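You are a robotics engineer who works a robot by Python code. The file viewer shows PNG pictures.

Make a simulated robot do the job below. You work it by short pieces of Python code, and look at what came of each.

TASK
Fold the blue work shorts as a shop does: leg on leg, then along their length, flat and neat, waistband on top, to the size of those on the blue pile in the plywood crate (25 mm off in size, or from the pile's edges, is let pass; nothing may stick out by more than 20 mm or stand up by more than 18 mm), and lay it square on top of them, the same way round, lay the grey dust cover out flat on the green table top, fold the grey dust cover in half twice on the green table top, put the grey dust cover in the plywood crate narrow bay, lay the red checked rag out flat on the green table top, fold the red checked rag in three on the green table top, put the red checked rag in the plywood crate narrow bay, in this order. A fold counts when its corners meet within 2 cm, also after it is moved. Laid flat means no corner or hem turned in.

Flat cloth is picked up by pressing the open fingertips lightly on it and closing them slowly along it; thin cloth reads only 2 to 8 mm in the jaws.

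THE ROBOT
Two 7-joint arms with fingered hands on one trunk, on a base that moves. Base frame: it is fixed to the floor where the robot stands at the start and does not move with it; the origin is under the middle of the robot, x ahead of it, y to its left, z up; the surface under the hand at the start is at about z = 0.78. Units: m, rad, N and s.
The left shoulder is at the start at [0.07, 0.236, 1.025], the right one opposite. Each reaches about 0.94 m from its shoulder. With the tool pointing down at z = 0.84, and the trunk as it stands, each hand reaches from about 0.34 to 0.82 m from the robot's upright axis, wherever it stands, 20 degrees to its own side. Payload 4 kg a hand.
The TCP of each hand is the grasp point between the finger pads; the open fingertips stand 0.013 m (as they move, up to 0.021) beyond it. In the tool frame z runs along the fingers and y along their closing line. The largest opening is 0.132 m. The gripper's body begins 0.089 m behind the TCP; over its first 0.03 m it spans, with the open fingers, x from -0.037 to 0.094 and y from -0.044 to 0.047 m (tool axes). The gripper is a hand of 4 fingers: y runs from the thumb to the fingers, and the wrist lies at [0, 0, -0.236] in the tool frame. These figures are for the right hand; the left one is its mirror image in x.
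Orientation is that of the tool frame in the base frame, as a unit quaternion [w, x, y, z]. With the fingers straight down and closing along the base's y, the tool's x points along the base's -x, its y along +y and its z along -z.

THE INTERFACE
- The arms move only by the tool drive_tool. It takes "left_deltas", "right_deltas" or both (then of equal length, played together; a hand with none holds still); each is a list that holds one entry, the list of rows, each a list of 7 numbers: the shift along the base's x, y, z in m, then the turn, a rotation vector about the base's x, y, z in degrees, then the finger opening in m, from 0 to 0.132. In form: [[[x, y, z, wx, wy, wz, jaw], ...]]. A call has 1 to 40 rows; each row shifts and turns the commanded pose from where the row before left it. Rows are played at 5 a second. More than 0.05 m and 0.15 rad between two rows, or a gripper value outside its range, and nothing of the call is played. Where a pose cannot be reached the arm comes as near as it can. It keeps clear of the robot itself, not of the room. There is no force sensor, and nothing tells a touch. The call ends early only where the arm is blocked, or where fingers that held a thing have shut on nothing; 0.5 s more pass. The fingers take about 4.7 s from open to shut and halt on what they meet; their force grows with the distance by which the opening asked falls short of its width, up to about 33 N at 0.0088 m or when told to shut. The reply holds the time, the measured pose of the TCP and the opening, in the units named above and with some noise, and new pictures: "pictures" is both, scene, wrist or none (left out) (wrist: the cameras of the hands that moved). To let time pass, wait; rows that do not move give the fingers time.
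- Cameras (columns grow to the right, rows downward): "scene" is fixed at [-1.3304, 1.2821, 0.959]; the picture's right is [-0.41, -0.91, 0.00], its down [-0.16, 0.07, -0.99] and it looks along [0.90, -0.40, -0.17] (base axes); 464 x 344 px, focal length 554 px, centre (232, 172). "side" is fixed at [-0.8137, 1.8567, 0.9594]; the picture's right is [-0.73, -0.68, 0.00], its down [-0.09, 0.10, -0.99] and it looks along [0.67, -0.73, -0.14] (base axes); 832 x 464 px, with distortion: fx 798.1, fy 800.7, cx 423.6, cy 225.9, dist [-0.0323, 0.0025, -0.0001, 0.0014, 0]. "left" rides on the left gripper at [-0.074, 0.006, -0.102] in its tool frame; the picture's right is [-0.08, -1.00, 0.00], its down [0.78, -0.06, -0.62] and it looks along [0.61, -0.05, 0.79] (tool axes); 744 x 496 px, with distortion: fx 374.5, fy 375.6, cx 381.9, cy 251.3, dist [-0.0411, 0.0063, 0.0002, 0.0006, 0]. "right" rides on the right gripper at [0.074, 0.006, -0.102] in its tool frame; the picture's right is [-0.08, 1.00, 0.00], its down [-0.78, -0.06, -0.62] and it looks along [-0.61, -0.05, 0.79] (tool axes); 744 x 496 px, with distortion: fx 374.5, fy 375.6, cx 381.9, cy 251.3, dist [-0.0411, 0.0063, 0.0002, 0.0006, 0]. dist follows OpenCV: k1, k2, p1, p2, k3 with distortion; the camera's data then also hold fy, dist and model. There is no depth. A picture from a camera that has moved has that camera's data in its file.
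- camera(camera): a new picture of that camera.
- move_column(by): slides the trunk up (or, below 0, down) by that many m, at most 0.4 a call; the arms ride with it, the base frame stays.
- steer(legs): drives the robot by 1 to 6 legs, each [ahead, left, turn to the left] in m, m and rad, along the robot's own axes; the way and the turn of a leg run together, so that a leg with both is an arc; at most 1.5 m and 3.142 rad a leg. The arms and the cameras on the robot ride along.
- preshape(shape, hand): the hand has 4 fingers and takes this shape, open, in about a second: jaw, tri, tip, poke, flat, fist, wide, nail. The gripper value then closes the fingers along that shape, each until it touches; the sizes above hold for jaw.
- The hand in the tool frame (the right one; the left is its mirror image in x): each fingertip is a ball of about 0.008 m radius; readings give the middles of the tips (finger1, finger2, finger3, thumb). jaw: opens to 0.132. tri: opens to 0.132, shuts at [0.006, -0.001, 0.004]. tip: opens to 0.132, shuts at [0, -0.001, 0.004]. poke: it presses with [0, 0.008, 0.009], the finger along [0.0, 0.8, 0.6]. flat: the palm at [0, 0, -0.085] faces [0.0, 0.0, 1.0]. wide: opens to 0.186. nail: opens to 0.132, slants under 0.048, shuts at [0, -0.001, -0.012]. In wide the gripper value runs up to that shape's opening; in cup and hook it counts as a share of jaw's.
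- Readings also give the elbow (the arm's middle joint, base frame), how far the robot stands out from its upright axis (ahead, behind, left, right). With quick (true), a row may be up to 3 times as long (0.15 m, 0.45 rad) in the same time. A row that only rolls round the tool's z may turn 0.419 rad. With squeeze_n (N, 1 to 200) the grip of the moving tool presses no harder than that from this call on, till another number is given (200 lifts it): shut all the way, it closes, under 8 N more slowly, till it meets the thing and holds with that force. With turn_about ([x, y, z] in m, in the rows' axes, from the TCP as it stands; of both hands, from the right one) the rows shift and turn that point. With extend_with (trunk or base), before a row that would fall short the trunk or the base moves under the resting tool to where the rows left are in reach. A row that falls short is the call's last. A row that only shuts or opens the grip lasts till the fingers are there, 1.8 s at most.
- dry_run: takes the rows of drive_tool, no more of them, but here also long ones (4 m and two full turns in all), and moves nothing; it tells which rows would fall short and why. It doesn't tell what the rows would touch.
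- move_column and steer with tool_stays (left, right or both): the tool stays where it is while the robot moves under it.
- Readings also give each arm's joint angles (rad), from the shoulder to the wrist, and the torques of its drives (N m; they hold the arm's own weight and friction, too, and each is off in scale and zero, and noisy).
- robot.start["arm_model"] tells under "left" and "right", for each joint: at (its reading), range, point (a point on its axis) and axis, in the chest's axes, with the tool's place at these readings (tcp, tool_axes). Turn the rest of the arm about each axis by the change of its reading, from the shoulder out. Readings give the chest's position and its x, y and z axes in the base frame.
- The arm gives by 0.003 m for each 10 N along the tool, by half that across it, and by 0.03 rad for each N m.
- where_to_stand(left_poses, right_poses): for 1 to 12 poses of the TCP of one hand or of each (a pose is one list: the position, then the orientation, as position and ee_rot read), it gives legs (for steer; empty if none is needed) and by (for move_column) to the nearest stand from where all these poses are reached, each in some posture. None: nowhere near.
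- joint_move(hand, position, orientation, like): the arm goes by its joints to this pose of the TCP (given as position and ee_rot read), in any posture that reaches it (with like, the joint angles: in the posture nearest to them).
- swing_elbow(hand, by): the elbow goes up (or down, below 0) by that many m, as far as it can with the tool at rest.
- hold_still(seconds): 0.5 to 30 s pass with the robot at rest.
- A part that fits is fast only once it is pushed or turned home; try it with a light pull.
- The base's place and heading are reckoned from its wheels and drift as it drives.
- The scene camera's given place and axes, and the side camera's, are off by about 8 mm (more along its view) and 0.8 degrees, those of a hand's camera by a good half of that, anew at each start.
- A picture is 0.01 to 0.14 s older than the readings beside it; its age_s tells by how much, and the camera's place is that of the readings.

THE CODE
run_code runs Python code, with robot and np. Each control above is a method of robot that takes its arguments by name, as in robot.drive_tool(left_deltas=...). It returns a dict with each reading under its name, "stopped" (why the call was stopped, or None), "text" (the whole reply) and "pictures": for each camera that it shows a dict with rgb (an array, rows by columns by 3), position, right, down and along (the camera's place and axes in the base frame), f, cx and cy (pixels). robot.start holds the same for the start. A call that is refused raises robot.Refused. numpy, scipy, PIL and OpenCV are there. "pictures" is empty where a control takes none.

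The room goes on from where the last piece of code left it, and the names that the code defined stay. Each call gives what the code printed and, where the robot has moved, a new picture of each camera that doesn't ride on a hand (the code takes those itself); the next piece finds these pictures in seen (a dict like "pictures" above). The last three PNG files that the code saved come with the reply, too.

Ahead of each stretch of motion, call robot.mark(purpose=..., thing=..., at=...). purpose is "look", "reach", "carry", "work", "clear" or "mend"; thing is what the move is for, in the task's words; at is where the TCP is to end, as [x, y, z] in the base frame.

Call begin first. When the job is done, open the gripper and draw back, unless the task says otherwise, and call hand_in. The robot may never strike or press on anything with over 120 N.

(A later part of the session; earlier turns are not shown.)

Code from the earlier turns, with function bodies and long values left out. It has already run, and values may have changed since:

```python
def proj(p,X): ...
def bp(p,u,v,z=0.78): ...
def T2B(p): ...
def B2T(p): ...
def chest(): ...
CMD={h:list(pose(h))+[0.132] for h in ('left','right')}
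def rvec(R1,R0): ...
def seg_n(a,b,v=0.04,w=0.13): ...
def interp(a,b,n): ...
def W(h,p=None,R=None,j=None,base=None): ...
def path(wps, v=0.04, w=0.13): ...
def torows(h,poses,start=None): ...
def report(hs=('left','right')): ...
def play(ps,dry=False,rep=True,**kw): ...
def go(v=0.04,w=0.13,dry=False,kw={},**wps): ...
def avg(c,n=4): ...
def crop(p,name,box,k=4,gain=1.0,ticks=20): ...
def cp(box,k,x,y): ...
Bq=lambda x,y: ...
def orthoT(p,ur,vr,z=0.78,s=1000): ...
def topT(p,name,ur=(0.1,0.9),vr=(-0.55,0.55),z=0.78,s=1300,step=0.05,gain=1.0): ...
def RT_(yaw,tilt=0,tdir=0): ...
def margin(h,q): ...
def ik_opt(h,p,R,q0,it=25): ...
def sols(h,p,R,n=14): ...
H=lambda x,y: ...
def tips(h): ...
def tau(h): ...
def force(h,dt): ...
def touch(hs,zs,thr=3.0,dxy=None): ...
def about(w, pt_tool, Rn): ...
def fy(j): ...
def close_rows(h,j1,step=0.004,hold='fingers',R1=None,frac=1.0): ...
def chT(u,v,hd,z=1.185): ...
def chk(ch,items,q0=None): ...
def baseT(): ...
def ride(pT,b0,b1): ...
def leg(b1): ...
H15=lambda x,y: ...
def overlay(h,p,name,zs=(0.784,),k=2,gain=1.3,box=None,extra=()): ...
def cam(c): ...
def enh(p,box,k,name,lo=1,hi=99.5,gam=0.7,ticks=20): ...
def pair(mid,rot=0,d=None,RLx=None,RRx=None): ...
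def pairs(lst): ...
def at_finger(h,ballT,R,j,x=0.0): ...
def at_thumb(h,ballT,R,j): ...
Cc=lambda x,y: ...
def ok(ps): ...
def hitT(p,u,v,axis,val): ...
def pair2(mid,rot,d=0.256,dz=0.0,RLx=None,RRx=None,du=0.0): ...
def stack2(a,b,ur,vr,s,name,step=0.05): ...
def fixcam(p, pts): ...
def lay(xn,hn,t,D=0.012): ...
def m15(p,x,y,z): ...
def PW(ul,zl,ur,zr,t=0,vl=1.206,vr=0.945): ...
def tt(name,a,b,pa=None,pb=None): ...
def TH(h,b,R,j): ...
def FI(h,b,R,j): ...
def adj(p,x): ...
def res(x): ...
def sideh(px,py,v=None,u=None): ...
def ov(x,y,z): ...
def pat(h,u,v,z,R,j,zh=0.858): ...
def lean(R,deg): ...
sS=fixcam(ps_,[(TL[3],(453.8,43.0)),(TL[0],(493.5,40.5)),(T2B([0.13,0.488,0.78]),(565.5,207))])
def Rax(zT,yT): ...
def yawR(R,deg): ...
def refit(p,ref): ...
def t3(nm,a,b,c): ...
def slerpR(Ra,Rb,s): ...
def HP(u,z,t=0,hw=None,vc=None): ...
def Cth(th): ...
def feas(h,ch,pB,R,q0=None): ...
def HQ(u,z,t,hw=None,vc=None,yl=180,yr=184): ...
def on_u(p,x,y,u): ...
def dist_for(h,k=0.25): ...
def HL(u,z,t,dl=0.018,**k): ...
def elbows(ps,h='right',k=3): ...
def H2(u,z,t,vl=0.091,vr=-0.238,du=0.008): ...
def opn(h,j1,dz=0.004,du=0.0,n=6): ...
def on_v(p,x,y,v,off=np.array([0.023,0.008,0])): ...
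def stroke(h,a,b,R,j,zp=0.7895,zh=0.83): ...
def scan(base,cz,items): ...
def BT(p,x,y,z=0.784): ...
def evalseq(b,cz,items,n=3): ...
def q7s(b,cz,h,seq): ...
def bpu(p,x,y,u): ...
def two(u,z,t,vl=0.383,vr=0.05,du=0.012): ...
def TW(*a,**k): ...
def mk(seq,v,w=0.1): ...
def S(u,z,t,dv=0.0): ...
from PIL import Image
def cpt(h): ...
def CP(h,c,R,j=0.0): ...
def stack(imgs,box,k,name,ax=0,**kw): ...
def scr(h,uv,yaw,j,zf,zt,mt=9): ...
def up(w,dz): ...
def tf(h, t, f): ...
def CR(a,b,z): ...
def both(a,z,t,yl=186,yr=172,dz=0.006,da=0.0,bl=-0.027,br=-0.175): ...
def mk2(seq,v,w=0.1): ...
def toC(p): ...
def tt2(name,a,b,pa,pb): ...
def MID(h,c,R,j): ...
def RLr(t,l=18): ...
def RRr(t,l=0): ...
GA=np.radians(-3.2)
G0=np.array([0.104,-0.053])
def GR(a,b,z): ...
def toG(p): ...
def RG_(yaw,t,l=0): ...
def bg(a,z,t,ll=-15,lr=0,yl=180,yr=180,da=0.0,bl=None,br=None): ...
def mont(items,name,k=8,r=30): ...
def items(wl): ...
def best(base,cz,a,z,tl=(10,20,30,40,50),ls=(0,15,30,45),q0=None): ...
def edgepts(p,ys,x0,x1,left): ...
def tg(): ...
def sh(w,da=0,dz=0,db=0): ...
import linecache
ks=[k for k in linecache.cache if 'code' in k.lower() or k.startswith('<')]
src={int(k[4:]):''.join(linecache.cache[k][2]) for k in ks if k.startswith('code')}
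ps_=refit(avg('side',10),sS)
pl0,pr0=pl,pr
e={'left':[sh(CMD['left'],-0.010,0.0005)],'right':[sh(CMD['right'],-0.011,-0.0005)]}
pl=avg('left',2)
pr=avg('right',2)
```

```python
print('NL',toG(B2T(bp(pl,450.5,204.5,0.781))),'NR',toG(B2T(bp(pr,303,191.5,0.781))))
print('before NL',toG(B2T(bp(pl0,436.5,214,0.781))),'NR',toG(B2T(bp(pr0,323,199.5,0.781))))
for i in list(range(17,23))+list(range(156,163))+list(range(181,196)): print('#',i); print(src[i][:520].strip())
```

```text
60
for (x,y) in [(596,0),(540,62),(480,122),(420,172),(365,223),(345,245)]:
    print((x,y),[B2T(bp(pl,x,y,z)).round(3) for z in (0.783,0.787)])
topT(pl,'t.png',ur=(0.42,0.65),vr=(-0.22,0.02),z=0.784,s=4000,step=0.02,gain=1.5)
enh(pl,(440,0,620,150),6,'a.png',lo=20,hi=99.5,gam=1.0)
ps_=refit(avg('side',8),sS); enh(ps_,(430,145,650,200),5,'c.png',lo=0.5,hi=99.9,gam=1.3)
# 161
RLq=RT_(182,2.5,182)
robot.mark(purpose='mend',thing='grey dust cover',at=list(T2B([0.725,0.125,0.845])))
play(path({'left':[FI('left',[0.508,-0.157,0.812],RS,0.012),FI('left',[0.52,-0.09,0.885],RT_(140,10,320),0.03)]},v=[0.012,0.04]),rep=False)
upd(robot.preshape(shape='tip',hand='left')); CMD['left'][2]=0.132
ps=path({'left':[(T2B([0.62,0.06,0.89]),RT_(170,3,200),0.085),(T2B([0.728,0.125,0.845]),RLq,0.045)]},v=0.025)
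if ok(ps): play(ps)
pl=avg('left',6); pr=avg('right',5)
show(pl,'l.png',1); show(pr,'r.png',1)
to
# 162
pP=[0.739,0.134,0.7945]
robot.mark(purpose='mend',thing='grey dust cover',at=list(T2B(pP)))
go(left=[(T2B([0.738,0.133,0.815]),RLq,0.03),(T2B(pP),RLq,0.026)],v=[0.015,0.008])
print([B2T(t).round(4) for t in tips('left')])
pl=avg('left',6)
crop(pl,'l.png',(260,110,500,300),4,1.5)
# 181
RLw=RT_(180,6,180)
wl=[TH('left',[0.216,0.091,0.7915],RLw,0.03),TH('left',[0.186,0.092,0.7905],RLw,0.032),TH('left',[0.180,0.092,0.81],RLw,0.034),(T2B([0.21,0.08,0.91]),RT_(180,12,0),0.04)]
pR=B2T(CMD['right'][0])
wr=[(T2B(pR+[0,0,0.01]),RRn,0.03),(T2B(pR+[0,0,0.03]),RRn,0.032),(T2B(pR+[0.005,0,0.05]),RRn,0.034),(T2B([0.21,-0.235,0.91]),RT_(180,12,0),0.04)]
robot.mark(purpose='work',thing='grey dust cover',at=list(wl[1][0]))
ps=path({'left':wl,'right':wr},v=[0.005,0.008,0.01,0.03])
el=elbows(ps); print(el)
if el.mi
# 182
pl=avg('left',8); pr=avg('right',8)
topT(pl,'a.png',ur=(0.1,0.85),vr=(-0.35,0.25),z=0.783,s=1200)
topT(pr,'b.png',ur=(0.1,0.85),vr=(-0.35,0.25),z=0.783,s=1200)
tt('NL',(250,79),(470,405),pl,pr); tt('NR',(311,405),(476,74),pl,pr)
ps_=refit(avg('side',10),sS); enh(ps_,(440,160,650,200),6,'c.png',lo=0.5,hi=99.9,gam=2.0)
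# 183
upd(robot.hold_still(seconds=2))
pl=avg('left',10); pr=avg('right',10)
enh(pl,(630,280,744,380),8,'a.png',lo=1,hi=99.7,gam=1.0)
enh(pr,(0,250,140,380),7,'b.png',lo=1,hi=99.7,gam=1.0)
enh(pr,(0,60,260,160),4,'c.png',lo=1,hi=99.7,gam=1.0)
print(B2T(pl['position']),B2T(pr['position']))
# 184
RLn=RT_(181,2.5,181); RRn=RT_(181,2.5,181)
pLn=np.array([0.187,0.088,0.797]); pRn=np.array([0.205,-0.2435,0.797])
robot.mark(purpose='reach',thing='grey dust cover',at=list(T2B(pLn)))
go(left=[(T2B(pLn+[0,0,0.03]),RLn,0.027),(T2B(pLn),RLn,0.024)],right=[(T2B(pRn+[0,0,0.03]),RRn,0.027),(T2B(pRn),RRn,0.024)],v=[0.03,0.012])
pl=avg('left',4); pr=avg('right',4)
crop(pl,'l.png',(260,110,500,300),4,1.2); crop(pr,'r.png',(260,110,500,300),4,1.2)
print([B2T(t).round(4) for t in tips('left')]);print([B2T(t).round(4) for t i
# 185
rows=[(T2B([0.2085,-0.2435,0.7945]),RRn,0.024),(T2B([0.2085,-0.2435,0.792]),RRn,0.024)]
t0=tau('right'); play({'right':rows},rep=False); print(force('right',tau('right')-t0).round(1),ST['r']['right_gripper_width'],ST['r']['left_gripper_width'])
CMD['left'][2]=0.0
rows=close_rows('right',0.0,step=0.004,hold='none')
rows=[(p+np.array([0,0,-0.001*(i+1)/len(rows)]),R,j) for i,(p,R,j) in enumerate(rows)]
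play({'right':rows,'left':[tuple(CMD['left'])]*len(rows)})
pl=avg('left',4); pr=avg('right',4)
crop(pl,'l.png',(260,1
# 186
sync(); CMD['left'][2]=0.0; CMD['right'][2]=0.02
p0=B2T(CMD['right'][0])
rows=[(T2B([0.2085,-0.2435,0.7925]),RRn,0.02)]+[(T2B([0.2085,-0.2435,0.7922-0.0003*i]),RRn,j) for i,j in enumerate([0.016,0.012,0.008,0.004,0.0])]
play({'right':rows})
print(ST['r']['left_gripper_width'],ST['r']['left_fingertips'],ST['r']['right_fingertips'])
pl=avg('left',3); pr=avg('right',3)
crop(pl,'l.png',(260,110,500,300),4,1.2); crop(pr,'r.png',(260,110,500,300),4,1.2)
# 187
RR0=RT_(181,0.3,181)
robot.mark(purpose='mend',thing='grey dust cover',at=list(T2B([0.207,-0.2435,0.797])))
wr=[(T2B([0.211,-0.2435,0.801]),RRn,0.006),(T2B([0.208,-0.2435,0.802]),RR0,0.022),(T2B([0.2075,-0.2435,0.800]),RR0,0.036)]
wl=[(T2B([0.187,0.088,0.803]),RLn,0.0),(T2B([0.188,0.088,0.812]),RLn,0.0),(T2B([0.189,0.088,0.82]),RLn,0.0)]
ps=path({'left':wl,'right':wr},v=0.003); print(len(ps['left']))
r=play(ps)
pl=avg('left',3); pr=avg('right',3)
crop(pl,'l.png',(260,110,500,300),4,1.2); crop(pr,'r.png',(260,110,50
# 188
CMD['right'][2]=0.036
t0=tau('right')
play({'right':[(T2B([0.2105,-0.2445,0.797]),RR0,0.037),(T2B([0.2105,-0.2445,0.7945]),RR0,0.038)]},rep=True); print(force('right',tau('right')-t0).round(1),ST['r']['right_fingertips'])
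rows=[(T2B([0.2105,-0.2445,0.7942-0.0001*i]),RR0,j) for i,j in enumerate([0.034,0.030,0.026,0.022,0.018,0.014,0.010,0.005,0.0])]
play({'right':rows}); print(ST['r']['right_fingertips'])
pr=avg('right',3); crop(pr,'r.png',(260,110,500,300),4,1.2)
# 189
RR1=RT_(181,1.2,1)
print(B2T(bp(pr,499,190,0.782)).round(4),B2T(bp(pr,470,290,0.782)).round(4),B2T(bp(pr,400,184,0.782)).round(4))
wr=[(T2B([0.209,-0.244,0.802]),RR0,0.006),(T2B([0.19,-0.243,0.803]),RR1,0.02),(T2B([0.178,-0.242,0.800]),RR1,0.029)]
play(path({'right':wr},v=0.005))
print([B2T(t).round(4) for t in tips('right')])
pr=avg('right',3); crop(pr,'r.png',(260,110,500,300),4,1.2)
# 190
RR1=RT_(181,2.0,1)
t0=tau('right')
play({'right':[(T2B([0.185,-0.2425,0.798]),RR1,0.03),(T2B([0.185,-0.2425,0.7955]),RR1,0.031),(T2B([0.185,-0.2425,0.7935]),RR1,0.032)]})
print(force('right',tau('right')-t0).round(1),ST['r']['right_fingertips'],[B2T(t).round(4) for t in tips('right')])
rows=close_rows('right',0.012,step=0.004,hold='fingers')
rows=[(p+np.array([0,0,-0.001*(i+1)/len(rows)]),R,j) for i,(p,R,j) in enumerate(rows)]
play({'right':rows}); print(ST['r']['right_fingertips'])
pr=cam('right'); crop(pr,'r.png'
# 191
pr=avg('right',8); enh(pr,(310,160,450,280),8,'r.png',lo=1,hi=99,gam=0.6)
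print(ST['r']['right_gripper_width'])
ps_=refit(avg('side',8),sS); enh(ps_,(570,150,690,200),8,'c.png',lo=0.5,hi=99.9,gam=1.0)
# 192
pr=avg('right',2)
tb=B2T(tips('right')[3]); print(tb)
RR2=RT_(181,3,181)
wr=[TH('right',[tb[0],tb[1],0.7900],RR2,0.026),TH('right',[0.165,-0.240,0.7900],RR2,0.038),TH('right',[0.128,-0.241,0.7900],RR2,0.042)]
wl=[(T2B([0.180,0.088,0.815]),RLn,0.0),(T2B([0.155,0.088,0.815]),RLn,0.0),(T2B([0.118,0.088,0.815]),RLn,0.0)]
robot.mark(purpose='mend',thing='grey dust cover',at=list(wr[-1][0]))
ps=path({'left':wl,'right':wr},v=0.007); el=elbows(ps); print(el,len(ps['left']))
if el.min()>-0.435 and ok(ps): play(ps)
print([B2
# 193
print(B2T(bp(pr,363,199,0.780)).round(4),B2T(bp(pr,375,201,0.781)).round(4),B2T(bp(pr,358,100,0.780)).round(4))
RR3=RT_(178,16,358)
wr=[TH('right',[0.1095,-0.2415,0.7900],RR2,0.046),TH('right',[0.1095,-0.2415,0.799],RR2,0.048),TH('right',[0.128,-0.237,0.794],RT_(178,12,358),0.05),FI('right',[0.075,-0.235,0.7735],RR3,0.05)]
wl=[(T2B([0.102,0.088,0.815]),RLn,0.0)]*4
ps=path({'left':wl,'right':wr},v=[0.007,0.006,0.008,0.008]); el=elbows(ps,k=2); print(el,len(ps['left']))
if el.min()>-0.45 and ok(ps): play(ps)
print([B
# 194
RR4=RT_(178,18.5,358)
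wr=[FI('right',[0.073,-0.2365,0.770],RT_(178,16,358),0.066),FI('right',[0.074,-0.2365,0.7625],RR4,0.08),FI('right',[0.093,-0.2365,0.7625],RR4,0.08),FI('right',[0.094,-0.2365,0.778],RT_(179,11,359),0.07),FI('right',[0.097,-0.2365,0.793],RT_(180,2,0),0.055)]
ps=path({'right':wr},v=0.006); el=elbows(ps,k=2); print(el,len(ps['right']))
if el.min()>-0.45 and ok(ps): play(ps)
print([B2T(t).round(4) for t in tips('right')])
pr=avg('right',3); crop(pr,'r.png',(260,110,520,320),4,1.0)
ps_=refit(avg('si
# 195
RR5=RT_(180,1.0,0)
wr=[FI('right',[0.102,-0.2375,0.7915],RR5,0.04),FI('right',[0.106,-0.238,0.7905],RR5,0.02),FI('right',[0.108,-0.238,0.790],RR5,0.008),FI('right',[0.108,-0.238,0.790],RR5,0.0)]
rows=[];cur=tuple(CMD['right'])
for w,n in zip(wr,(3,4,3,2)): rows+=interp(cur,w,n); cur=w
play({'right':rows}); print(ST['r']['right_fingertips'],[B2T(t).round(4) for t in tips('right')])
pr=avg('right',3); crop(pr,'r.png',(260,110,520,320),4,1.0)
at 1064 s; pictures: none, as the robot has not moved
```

```python
f4=lambda p,x,y: np.round((np.array(B2T(bp(p,x,y,0.781)))[:2]-G0)@np.array([[np.cos(GA),-np.sin(GA)],[np.sin(GA),np.cos(GA)]]),4)
print('now NL',f4(pl,450.5,204.5),'NR',f4(pr,303,191.5))
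print('before NL',f4(pl0,436.5,214),'NR',f4(pr0,323,199.5))
for i in list(range(16,22))+[152,153,154,155,156,157,158,159]: print('#',i); print(src[i][-430:].strip())
```

```text
now NL [0.0194 0.2856] NR [ 0.0243 -0.0139]
before NL [0.0196 0.2857] NR [ 0.0241 -0.0141]
# 16
755,0.052,0.799]); gr=T2B([0.667,-0.372,0.799])
robot.mark(purpose='reach',thing='blue work shorts, far hem and waist corners',at=gl.tolist())
ps=path(dict(left=[(up(gl,0.05)-T2B([0.005,0,0]),Rg,0.04),(gl,None,None)],right=[(up(gr,0.05),Rg,0.04),(gr,None,None)]),v=[0.02,0.015])
play(ps,dry=True)
r=play(ps)
for h in ('left','right'): print(h,tau(h),[B2T(t) for t in tips(h)])
show(cam('left'),'a.png');show(cam('right'),'b.png')
# 17
list(act):
            F=force(h,tau(h)-t0[h]); p,_=pose(h)
            print(h,'cmd',z,'z',p[2],'F',np.round(F,1),'tipz',np.round([t[2] for t in ST['r'][h+'_fingertips']],4),'jaw',ST['r'][h+'_gripper_width'])
            if F[2]>thr: act.remove(h)
touch(['left','right'],[0.794,0.792,0.790,0.788,0.786],dxy={'left':T2B([0.002,0,0]),'right':T2B([0.002,0,0])})
report()
show(cam('left'),'a.png',1.5);show(cam('right'),'b.png',1.5)
# 18
e work shorts, far hem and waist corners',at=CMD['left'][0].tolist())
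Rt=RT_(184,3.5,184)
ps={}
for h in ('left','right'):
    old=CMD[h]; w=(about(old,np.array([0,fy(0.04),0.005]),Rt),Rt,0.04)
    CMD[h]=list(w); rows=close_rows(h,0.02,R1=RT_(184,5,184)); CMD[h]=old
    ps[h]=[w,w]+rows
r=play(ps)
for h in ('left','right'): print(h,tau(h),[B2T(t) for t in tips(h)])
show(cam('left'),'a.png',1.5);show(cam('right'),'b.png',1.5)
# 19
r j in (0.012,0.006,0.0,0.0)] for h in ('left','right')}
r=play(ps)
robot.mark(purpose='work',thing='blue work shorts, leg on leg',at=T2B([0.19,0.01,0.80]).tolist())
r=go(left=[(T2B([0.715,0.050,0.86]),Rg,0)],right=[(T2B([0.635,-0.373,0.85]),Rg,0)],v=0.015)
for h in ('left','right'): print(h,ST['r'][h+'_fingertips'])
show(cam('left'),'a.png',1.5);show(cam('right'),'b.png',1.5); crop(cam('side'),'c.png',(340,60,700,230),4,1.2)
# 20
+c),2))
print(B2T(chest()[0]))
items=[('left',[0.55,0.04,0.98],Rg),('right',[0.55,-0.378,0.90],Rg),('left',[0.40,0.032,0.99],Rg),('right',[0.45,-0.383,0.915],Rg),('left',[0.185,0.02,0.80],Rg),('right',[0.321,-0.39,0.80],Rg),
       ('left',[0.46,-0.135,0.8],RT_(-86)),('right',[0.225,-0.15,0.8],RT_(94))]
for st in [(0.063,0.058,-11.3),(-0.137,0.046,-11.3),(-0.14,0.11,-11.3),(-0.11,0.12,-30)]:
    print(st); chk(chT(*st),items)
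# 21
ve(V,d[:2])
    else: t=d[:2]
    return [float(t[0]),float(t[1]),float(a)]
b0=baseT(); b1=(-0.09,0.14,-22.0); print(b0,leg(b1))
aL=ride([0.385,0.030,0.985],b1,b0); aR=ride([0.39,-0.386,0.885],b1,b0); print(aL,aR,np.linalg.norm(aL-aR))
for s in (0.25,0.5,0.75):
    bs=tuple(np.array(b0)+(np.array(b1)-b0)*s); print(ride(aL,b0,bs),ride(aR,b0,bs))
chk(chT(*b0),[('left',aL,RT_(189)),('right',aR,RT_(189))])
chk(chT(*b1),items[4:])
# 152
.07),FI('left',[0.53,-0.165,0.85],RS,0.008)]
wr=[(T2B([0.728,-0.143,0.845]),lean(RT_(198,4,195),-6),0.0),(T2B([0.730,-0.152,0.812]),Rm3,0.0)]
robot.mark(purpose='mend',thing='grey dust cover',at=list(wr[-1][0]))
ps=path({'left':wl,'right':wr},v=0.02); print(len(ps['left']))
if ok(ps): play(ps)
pl=avg('left',5); pr=avg('right',5)
show(pl,'l.png',1); show(pr,'r.png',1)
topT(pr,'t.png',ur=(0.4,0.85),vr=(-0.25,0.2),z=0.783,s=1800)
# 153
import time; t0=time.time()
for (bu,bv,cz) in [(0.094,0.05,1.235),(0.094,0.05,1.15),(0.02,-0.05,1.15)]:
  ch=chT(bu,bv,0,cz)
  for yaw,tilt in [(180,10),(150,15),(130,15),(100,15)]:
    R=RT_(yaw,tilt,yaw+180); out=[];q0=None
    for u in (0.6,0.45,0.35,0.28):
        q,e,m=feas('left',ch,FI('left',[u,-0.17,0.792],R,0.008)[0],R,q0); q0=q; out.append(f'{e:.3f}/{m:.2f}')
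    print(bu,bv,cz,yaw,tilt,out, round(time.time()-t0,1))
# 154
RS=RT_(128,15,308)
wl=[FI('left',[0.49,-0.17,0.86],RT_(113,18,293),0.07),FI('left',[0.535,-0.178,0.845],RS,0.008)]
ps=path({'left':wl,'right':wr},v=0.01); print(len(ps['left']))
if ok(ps): play(ps)
pl=avg('left',5); pr=avg('right',5)
show(pl,'l.png',1); show(pr,'r.png',1)
topT(pr,'t.png',ur=(0.4,0.85),vr=(-0.25,0.2),z=0.783,s=1800)
# 155
print(B2T(pl['position']),B2T(pr['position']))
for (x,y) in [(431,0),(400,40),(360,90),(315,140)]:
    print((x,y),[B2T(bp(pl,x,y,z)).round(3) for z in (0.783,0.79,0.80)])
enh(pl,(230,0,480,160),4,'a.png',lo=1,hi=99.5,gam=0.8)
enh(pr,(440,140,744,300),4,'b.png',lo=1,hi=99.5,gam=0.8)
ps_=refit(avg('side',8),sS); enh(ps_,(430,155,650,200),5,'c.png',lo=0.5,hi=99.9,gam=1.3)
# 156
,0.802],RS,0.008),FI('left',[0.584,-0.150,0.795],RS,0.008)]
robot.mark(purpose='mend',thing='grey dust cover',at=list(wl[-1][0]))
ps=path({'left':wl},v=[0.03,0.012,0.01,0.01]); print(len(ps['left']))
if ok(ps): play(ps)
print([B2T(t).round(4) for t in tips('left')])
pl=avg('left',5); pr=avg('right',5)
show(pl,'l.png',1); show(pr,'r.png',1)
ps_=refit(avg('side',8),sS); enh(ps_,(430,145,650,200),5,'c.png',lo=0.5,hi=99.9,gam=1.3)
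# 157
('left',[uc-0.002,-0.150,0.797],RS2,0.008)]
    ps=path({'left':wl},v=[0.03,0.012,0.01,0.01])
    if ok(ps):
        print('uc',uc); robot.mark(purpose='mend',thing='grey dust cover',at=list(wl[-1][0])); play(ps); break
print([B2T(t).round(4) for t in tips('left')])
pl=avg('left',5); pr=avg('right',5)
show(pl,'l.png',1); show(pr,'r.png',1)
ps_=refit(avg('side',8),sS); enh(ps_,(430,145,650,200),5,'c.png',lo=0.5,hi=99.9,gam=1.3)
# 158
pl=avg('left',8)
enh(pl,(280,0,580,320),3,'a.png',lo=1,hi=99.5,gam=0.6)
for (x,y) in [(548,0),(470,128),(420,195),(388,228),(360,247)]:
    print((x,y),[B2T(bp(pl,x,y,z)).round(3) for z in (0.783,0.79,0.80)])
print(B2T(pl['position']))
# 159
wl=[FI('left',[0.565,-0.151,0.7925],RS,0.008),FI('left',[0.51,-0.158,0.7915],RS,0.008)]
ps=path({'left':wl},v=[0.008,0.012])
robot.mark(purpose='mend',thing='grey dust cover',at=list(wl[-1][0]))
if ok(ps): play(ps)
print([B2T(t).round(4) for t in tips('left')])
pl=avg('left',6); pr=avg('right',5)
show(pl,'l.png',1); show(pr,'r.png',1)
enh(pl,(200,0,580,380),3,'a.png',lo=1,hi=99.5,gam=0.6)
at 1064 s; pictures: none, as the robot has not moved
```

```python
robot.mark(purpose='mend',thing='red checked rag',at=list(map(float,CMD['left'][0])))
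def corner_px(p,guess,left):
    return guess
pl0,pr0=pl,pr
e={'left':[sh(CMD['left'],0,0.003,-0.005)],'right':[sh(CMD['right'],0,0.002,0.005)]}
play(path(e,v=0.002),rep=False); tg()
pl=avg('left',3); pr=avg('right',3)
def ovl(p,pts,box,k,name):
    enh(p,box,k,name,gam=1.0,ticks=10); im=Image.open(name).convert('RGB'); from PIL import ImageDraw; d=ImageDraw.Draw(im)
    for P in pts:
        x,y=proj(p,T2B(GR(*P))); x=(x+0.5-box[0])*k; y=(y+0.5-box[1])*k; d.line([x-6,y,x+6,y],fill=(0,0,255)); d.line([x,y-6,x,y+6],fill=(0,0,255))
    return np.array(im)
def chk2():
    a=ovl(pl,[(0.0195,0.2856,0.781)],(400,140,560,300),4,'_t.png'); b=ovl(pr,[(0.0242,-0.014,0.781)],(200,140,360,300),4,'_t.png')
    import os; os.remove('_t.png'); Image.fromarray(np.hstack([a,b])).save('a.png')
chk2(); print({h:CMD[h][0][2] for h in CMD})
```

```text
left [[-0.023, 0.264, 0.7348], [0.039, 0.264, 0.7894]] 0.0655 [ 0.     -0.0403  0.0026]
right [[-0.021, 0.005, 0.7335], [0.042, 0.005, 0.7904]] 0.0664 [ 0.0002 -0.0424  0.003 ]
{'left': np.float64(0.7625), 'right': np.float64(0.7625000000000001)}
at 1065 s; pictures: scene, side, a.png
```

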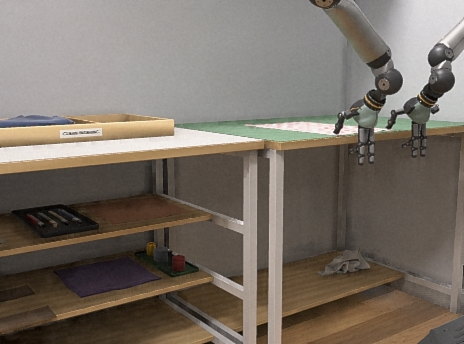

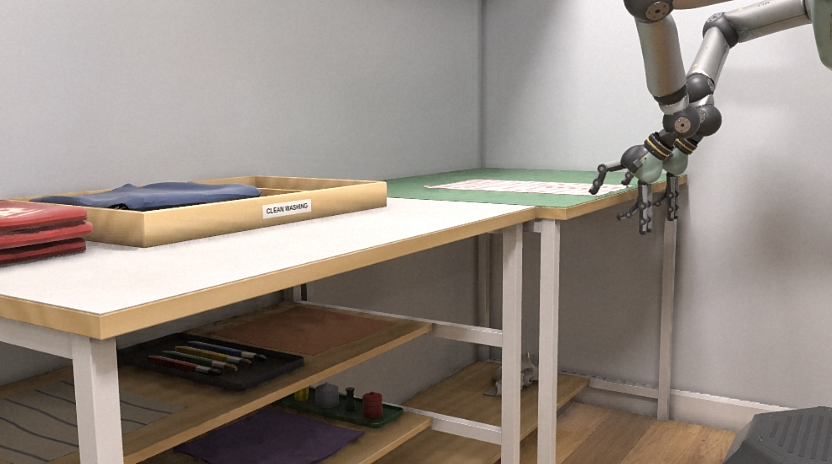

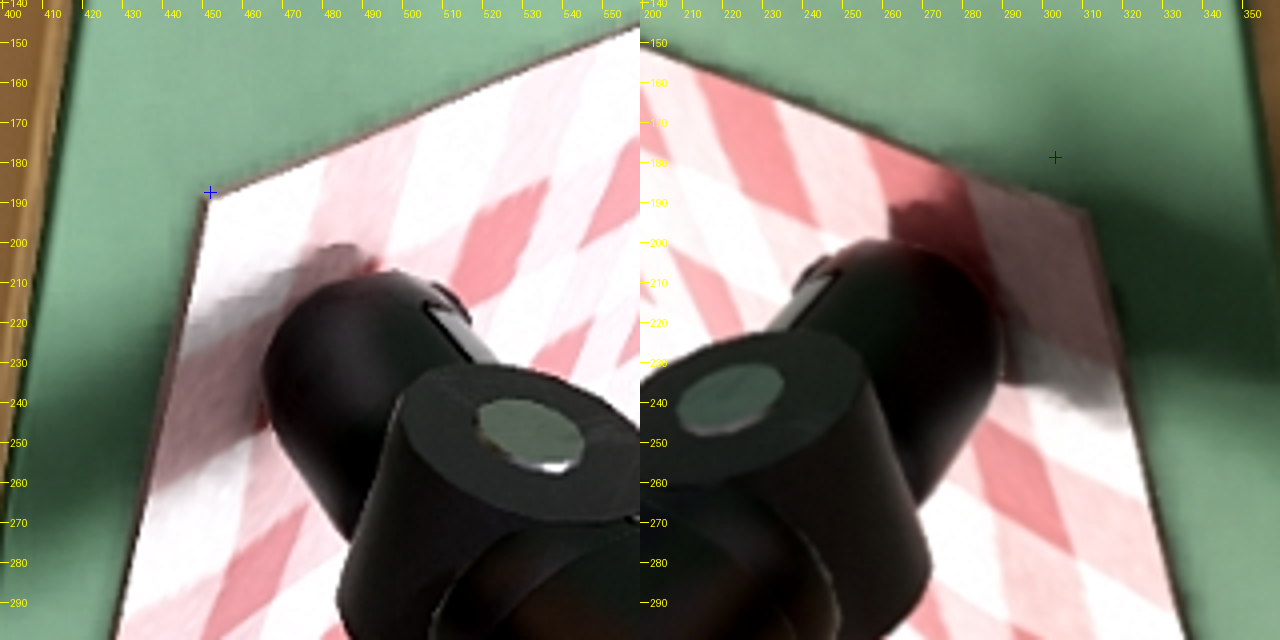

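```python
r=robot.camera(camera='right'); print({k:r[k] for k in r if 'gripper' in k or k=='time' or 'fingertips' in k})
pl=avg('left',3); pr=avg('right',3)
Image.fromarray(np.concatenate([pl['rgb'],pr['rgb']],1)).save('c.png')
ps_=refit(avg('side',8),sS); enh(ps_,(560,150,680,230),9,'b.png',gam=1.0,ticks=10)
chk2(); print(CMD['left'][2],CMD['right'][2])
```

```text
{}
0.068 0.068
at 1065 s; pictures: c.png, b.png, a.png
```

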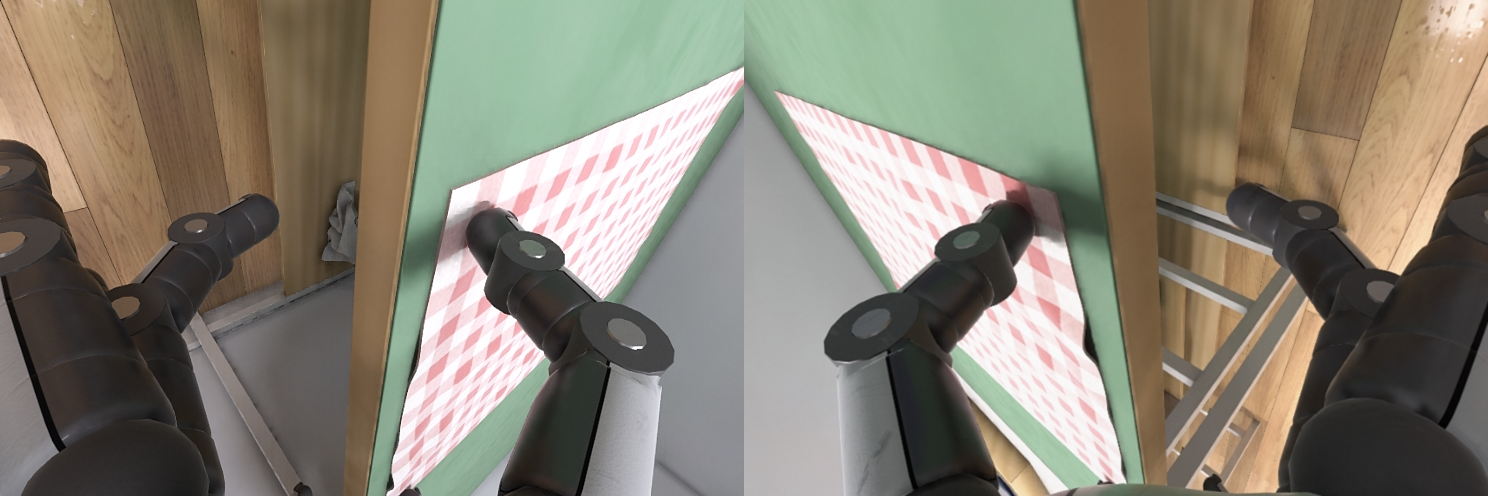

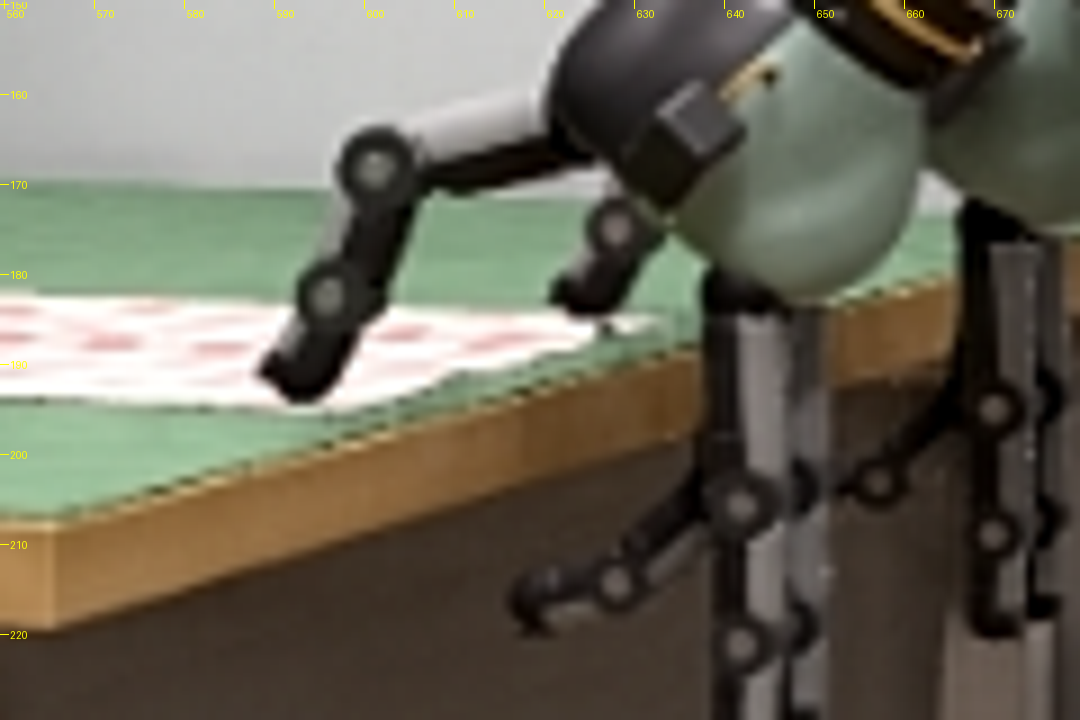

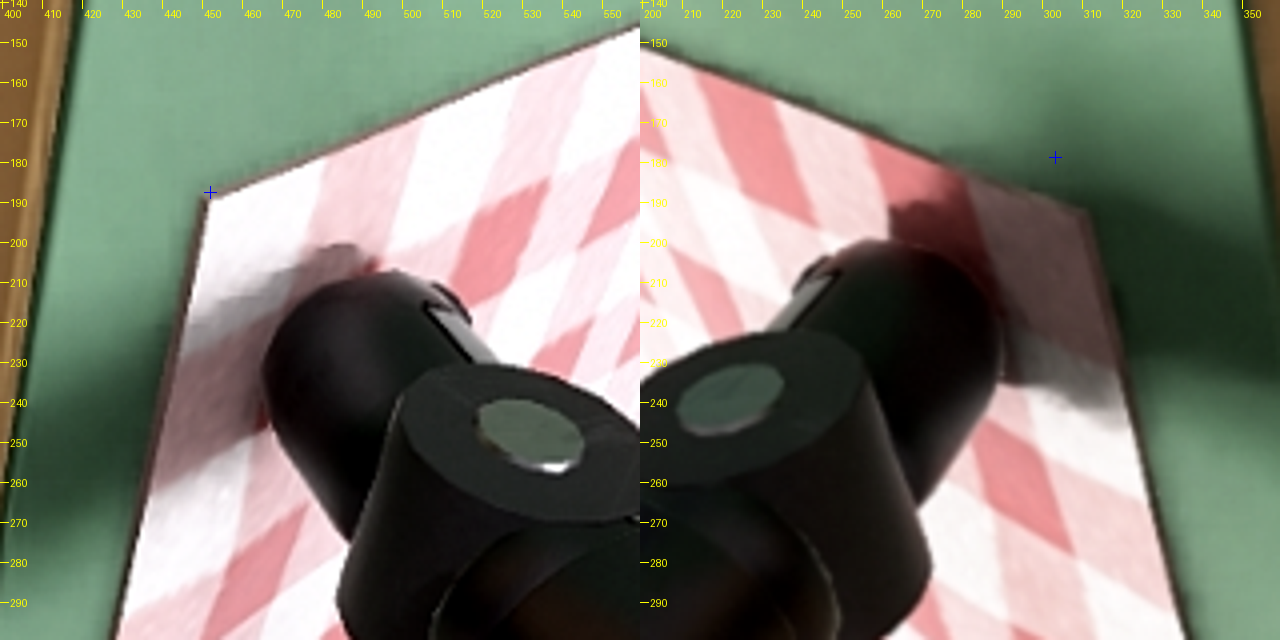

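```python
e={'right':[sh(CMD['right'],-0.008,0.0,0.0)]}
play(path(e,v=0.002),rep=False); tg()
pl=avg('left',3); pr=avg('right',3); chk2()
```

```text
left [[-0.024, 0.264, 0.7347], [0.04, 0.264, 0.7894]] 0.0668 [ 0.0006 -0.0418  0.0038]
right [[-0.03, 0.006, 0.7335], [0.035, 0.007, 0.7911]] 0.0673 [-0.0004 -0.0433  0.0025]
at 1066 s; pictures: scene, side, a.png
```

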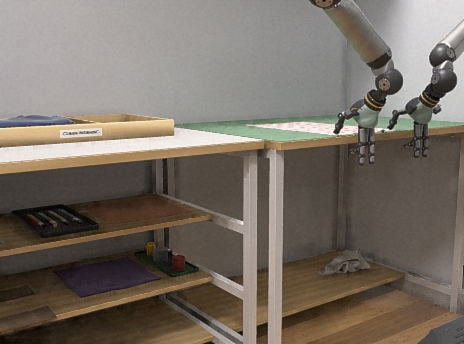

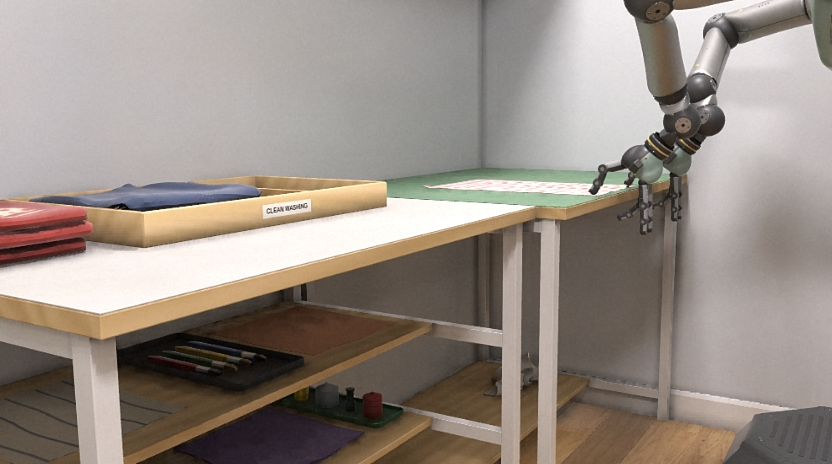

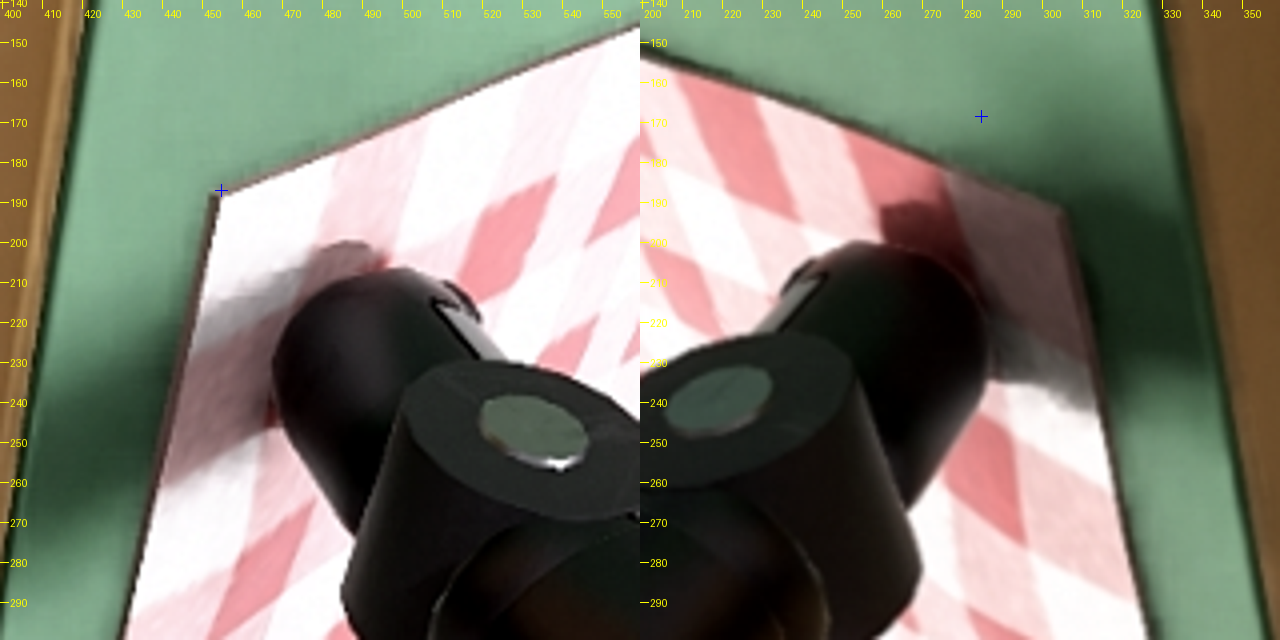

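```python
e={'left':[sh(CMD['left'],-0.005,0.0015,0.003)]}
play(path(e,v=0.0018),rep=False); tg()
pl=avg('left',3); pr=avg('right',3); chk2()
```

```text
left [[-0.029, 0.266, 0.7344], [0.036, 0.267, 0.7894]] 0.0671 [-0.0001 -0.0427  0.0036]
right [[-0.03, 0.006, 0.7336], [0.034, 0.007, 0.7912]] 0.0677 [-0.0004 -0.0433  0.0025]
at 1068 s; pictures: scene, side, a.png
```

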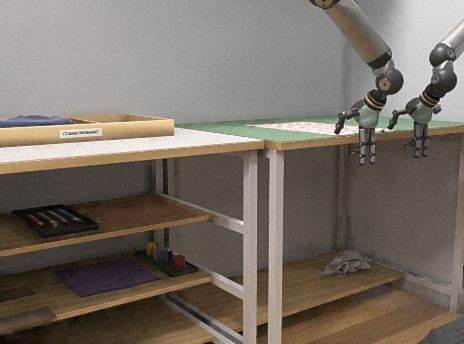

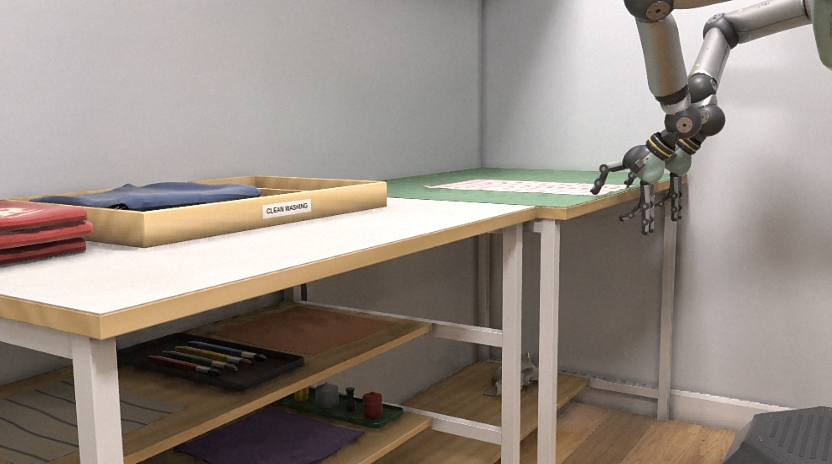

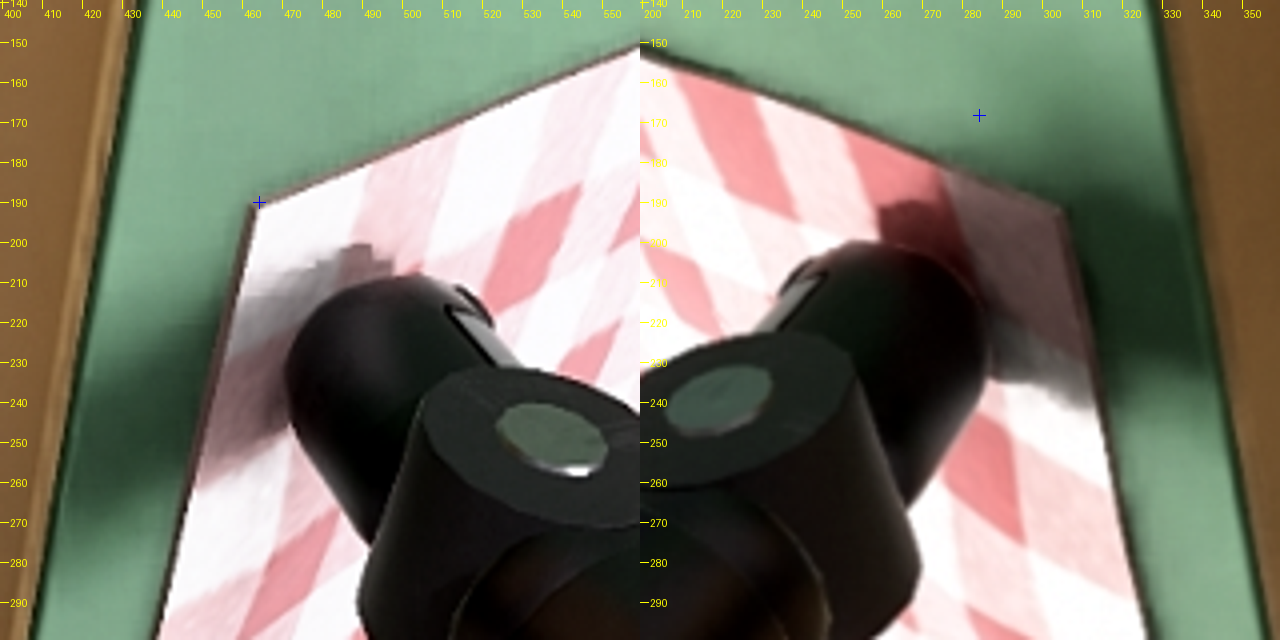

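```python
robot.mark(purpose='work',thing='red checked rag',at=list(map(float,sh(CMD['right'],-0.03,0,-0.022)[0])))
e={'left':[sh(CMD['left'],0.0,0.005,0.0),sh(CMD['left'],-0.002,0.010,-0.008)],'right':[sh(CMD['right'],-0.001,0,-0.001),sh(CMD['right'],-0.014,0.0,-0.011)]}
play(path(e,v=[0.005,0.002]),rep=False); tg()
pl=avg('left',3); pr=avg('right',3); chk2()
Image.fromarray(np.concatenate([pl['rgb'],pr['rgb']],1)).save('c.png')
```

```text
left [[-0.031, 0.259, 0.7439], [0.034, 0.259, 0.7986]] 0.0679 [ 0.0001 -0.0423  0.0037]
right [[-0.044, -0.003, 0.7333], [0.02, -0.003, 0.7893]] 0.0673 [ 0.0002 -0.0428  0.0042]
at 1070 s; pictures: scene, side, a.png, c.png
```

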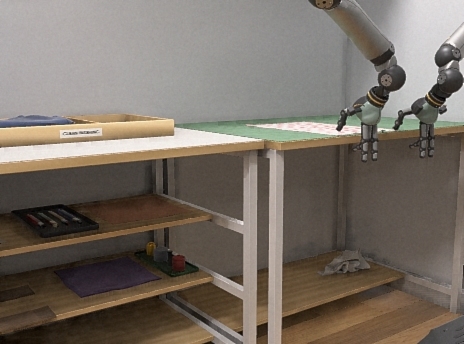

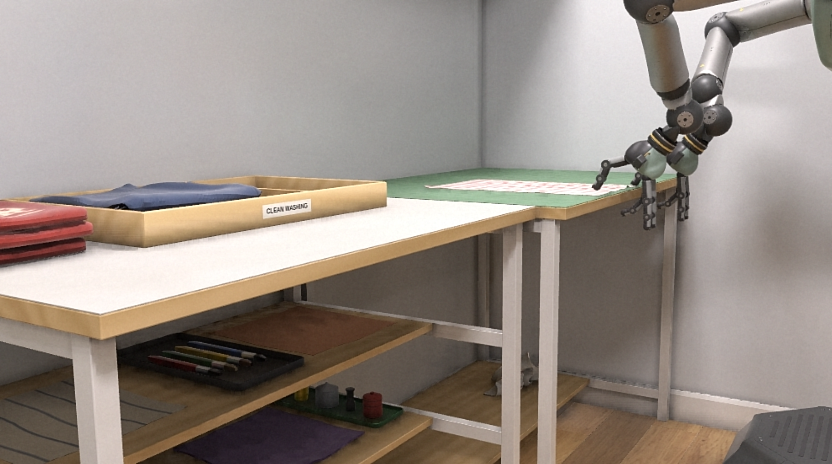

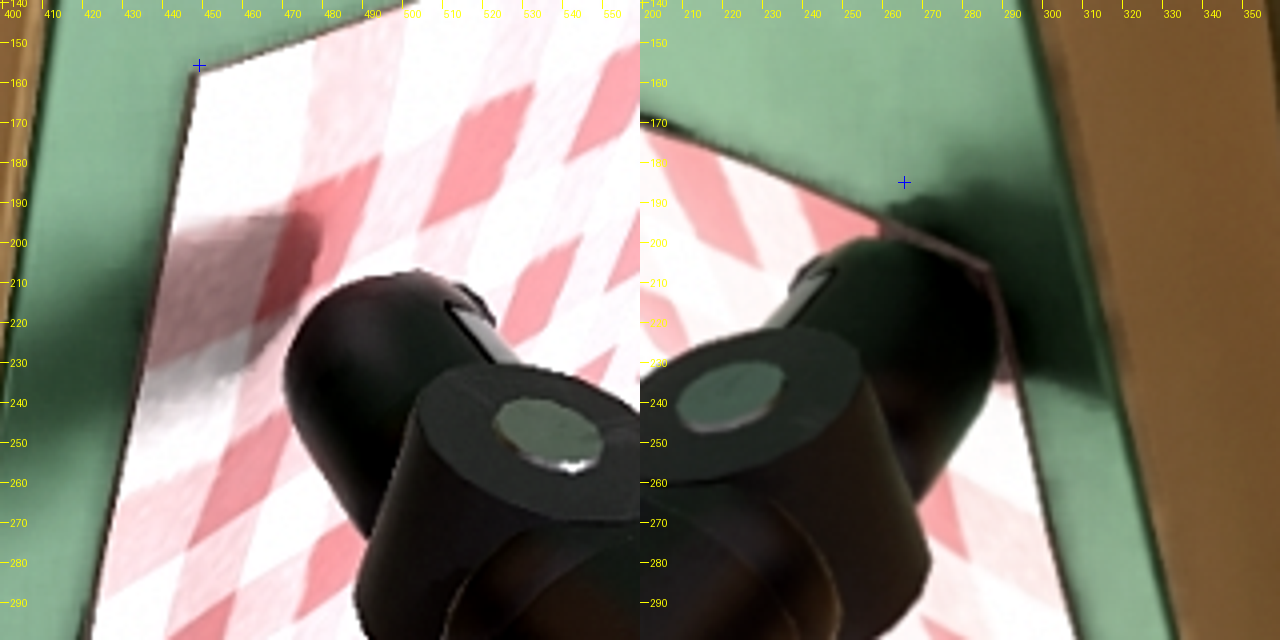

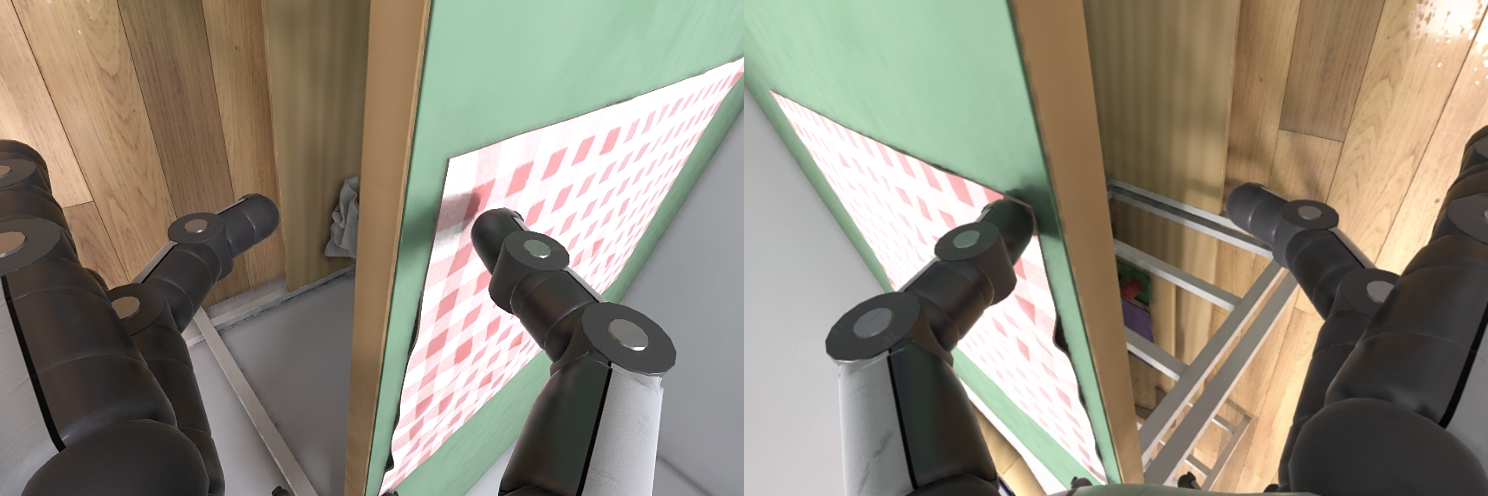

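```python
pl=avg('left',8); pr=avg('right',8)
print('NR',f4(pr,287,206),'NL',f4(pl,448,157.5))
enh(pr,(270,270,390,496),4,'a.png',gam=0.8,ticks=10); enh(pl,(350,300,470,496),4,'b.png',gam=0.8,ticks=10)
enh(pr,(210,160,330,270),8,'c.png',gam=0.6,ticks=10)
```

```text
NR [ 0.0139 -0.0089] NL [0.019  0.2851]
at 1070 s; pictures: a.png, b.png, c.png
```

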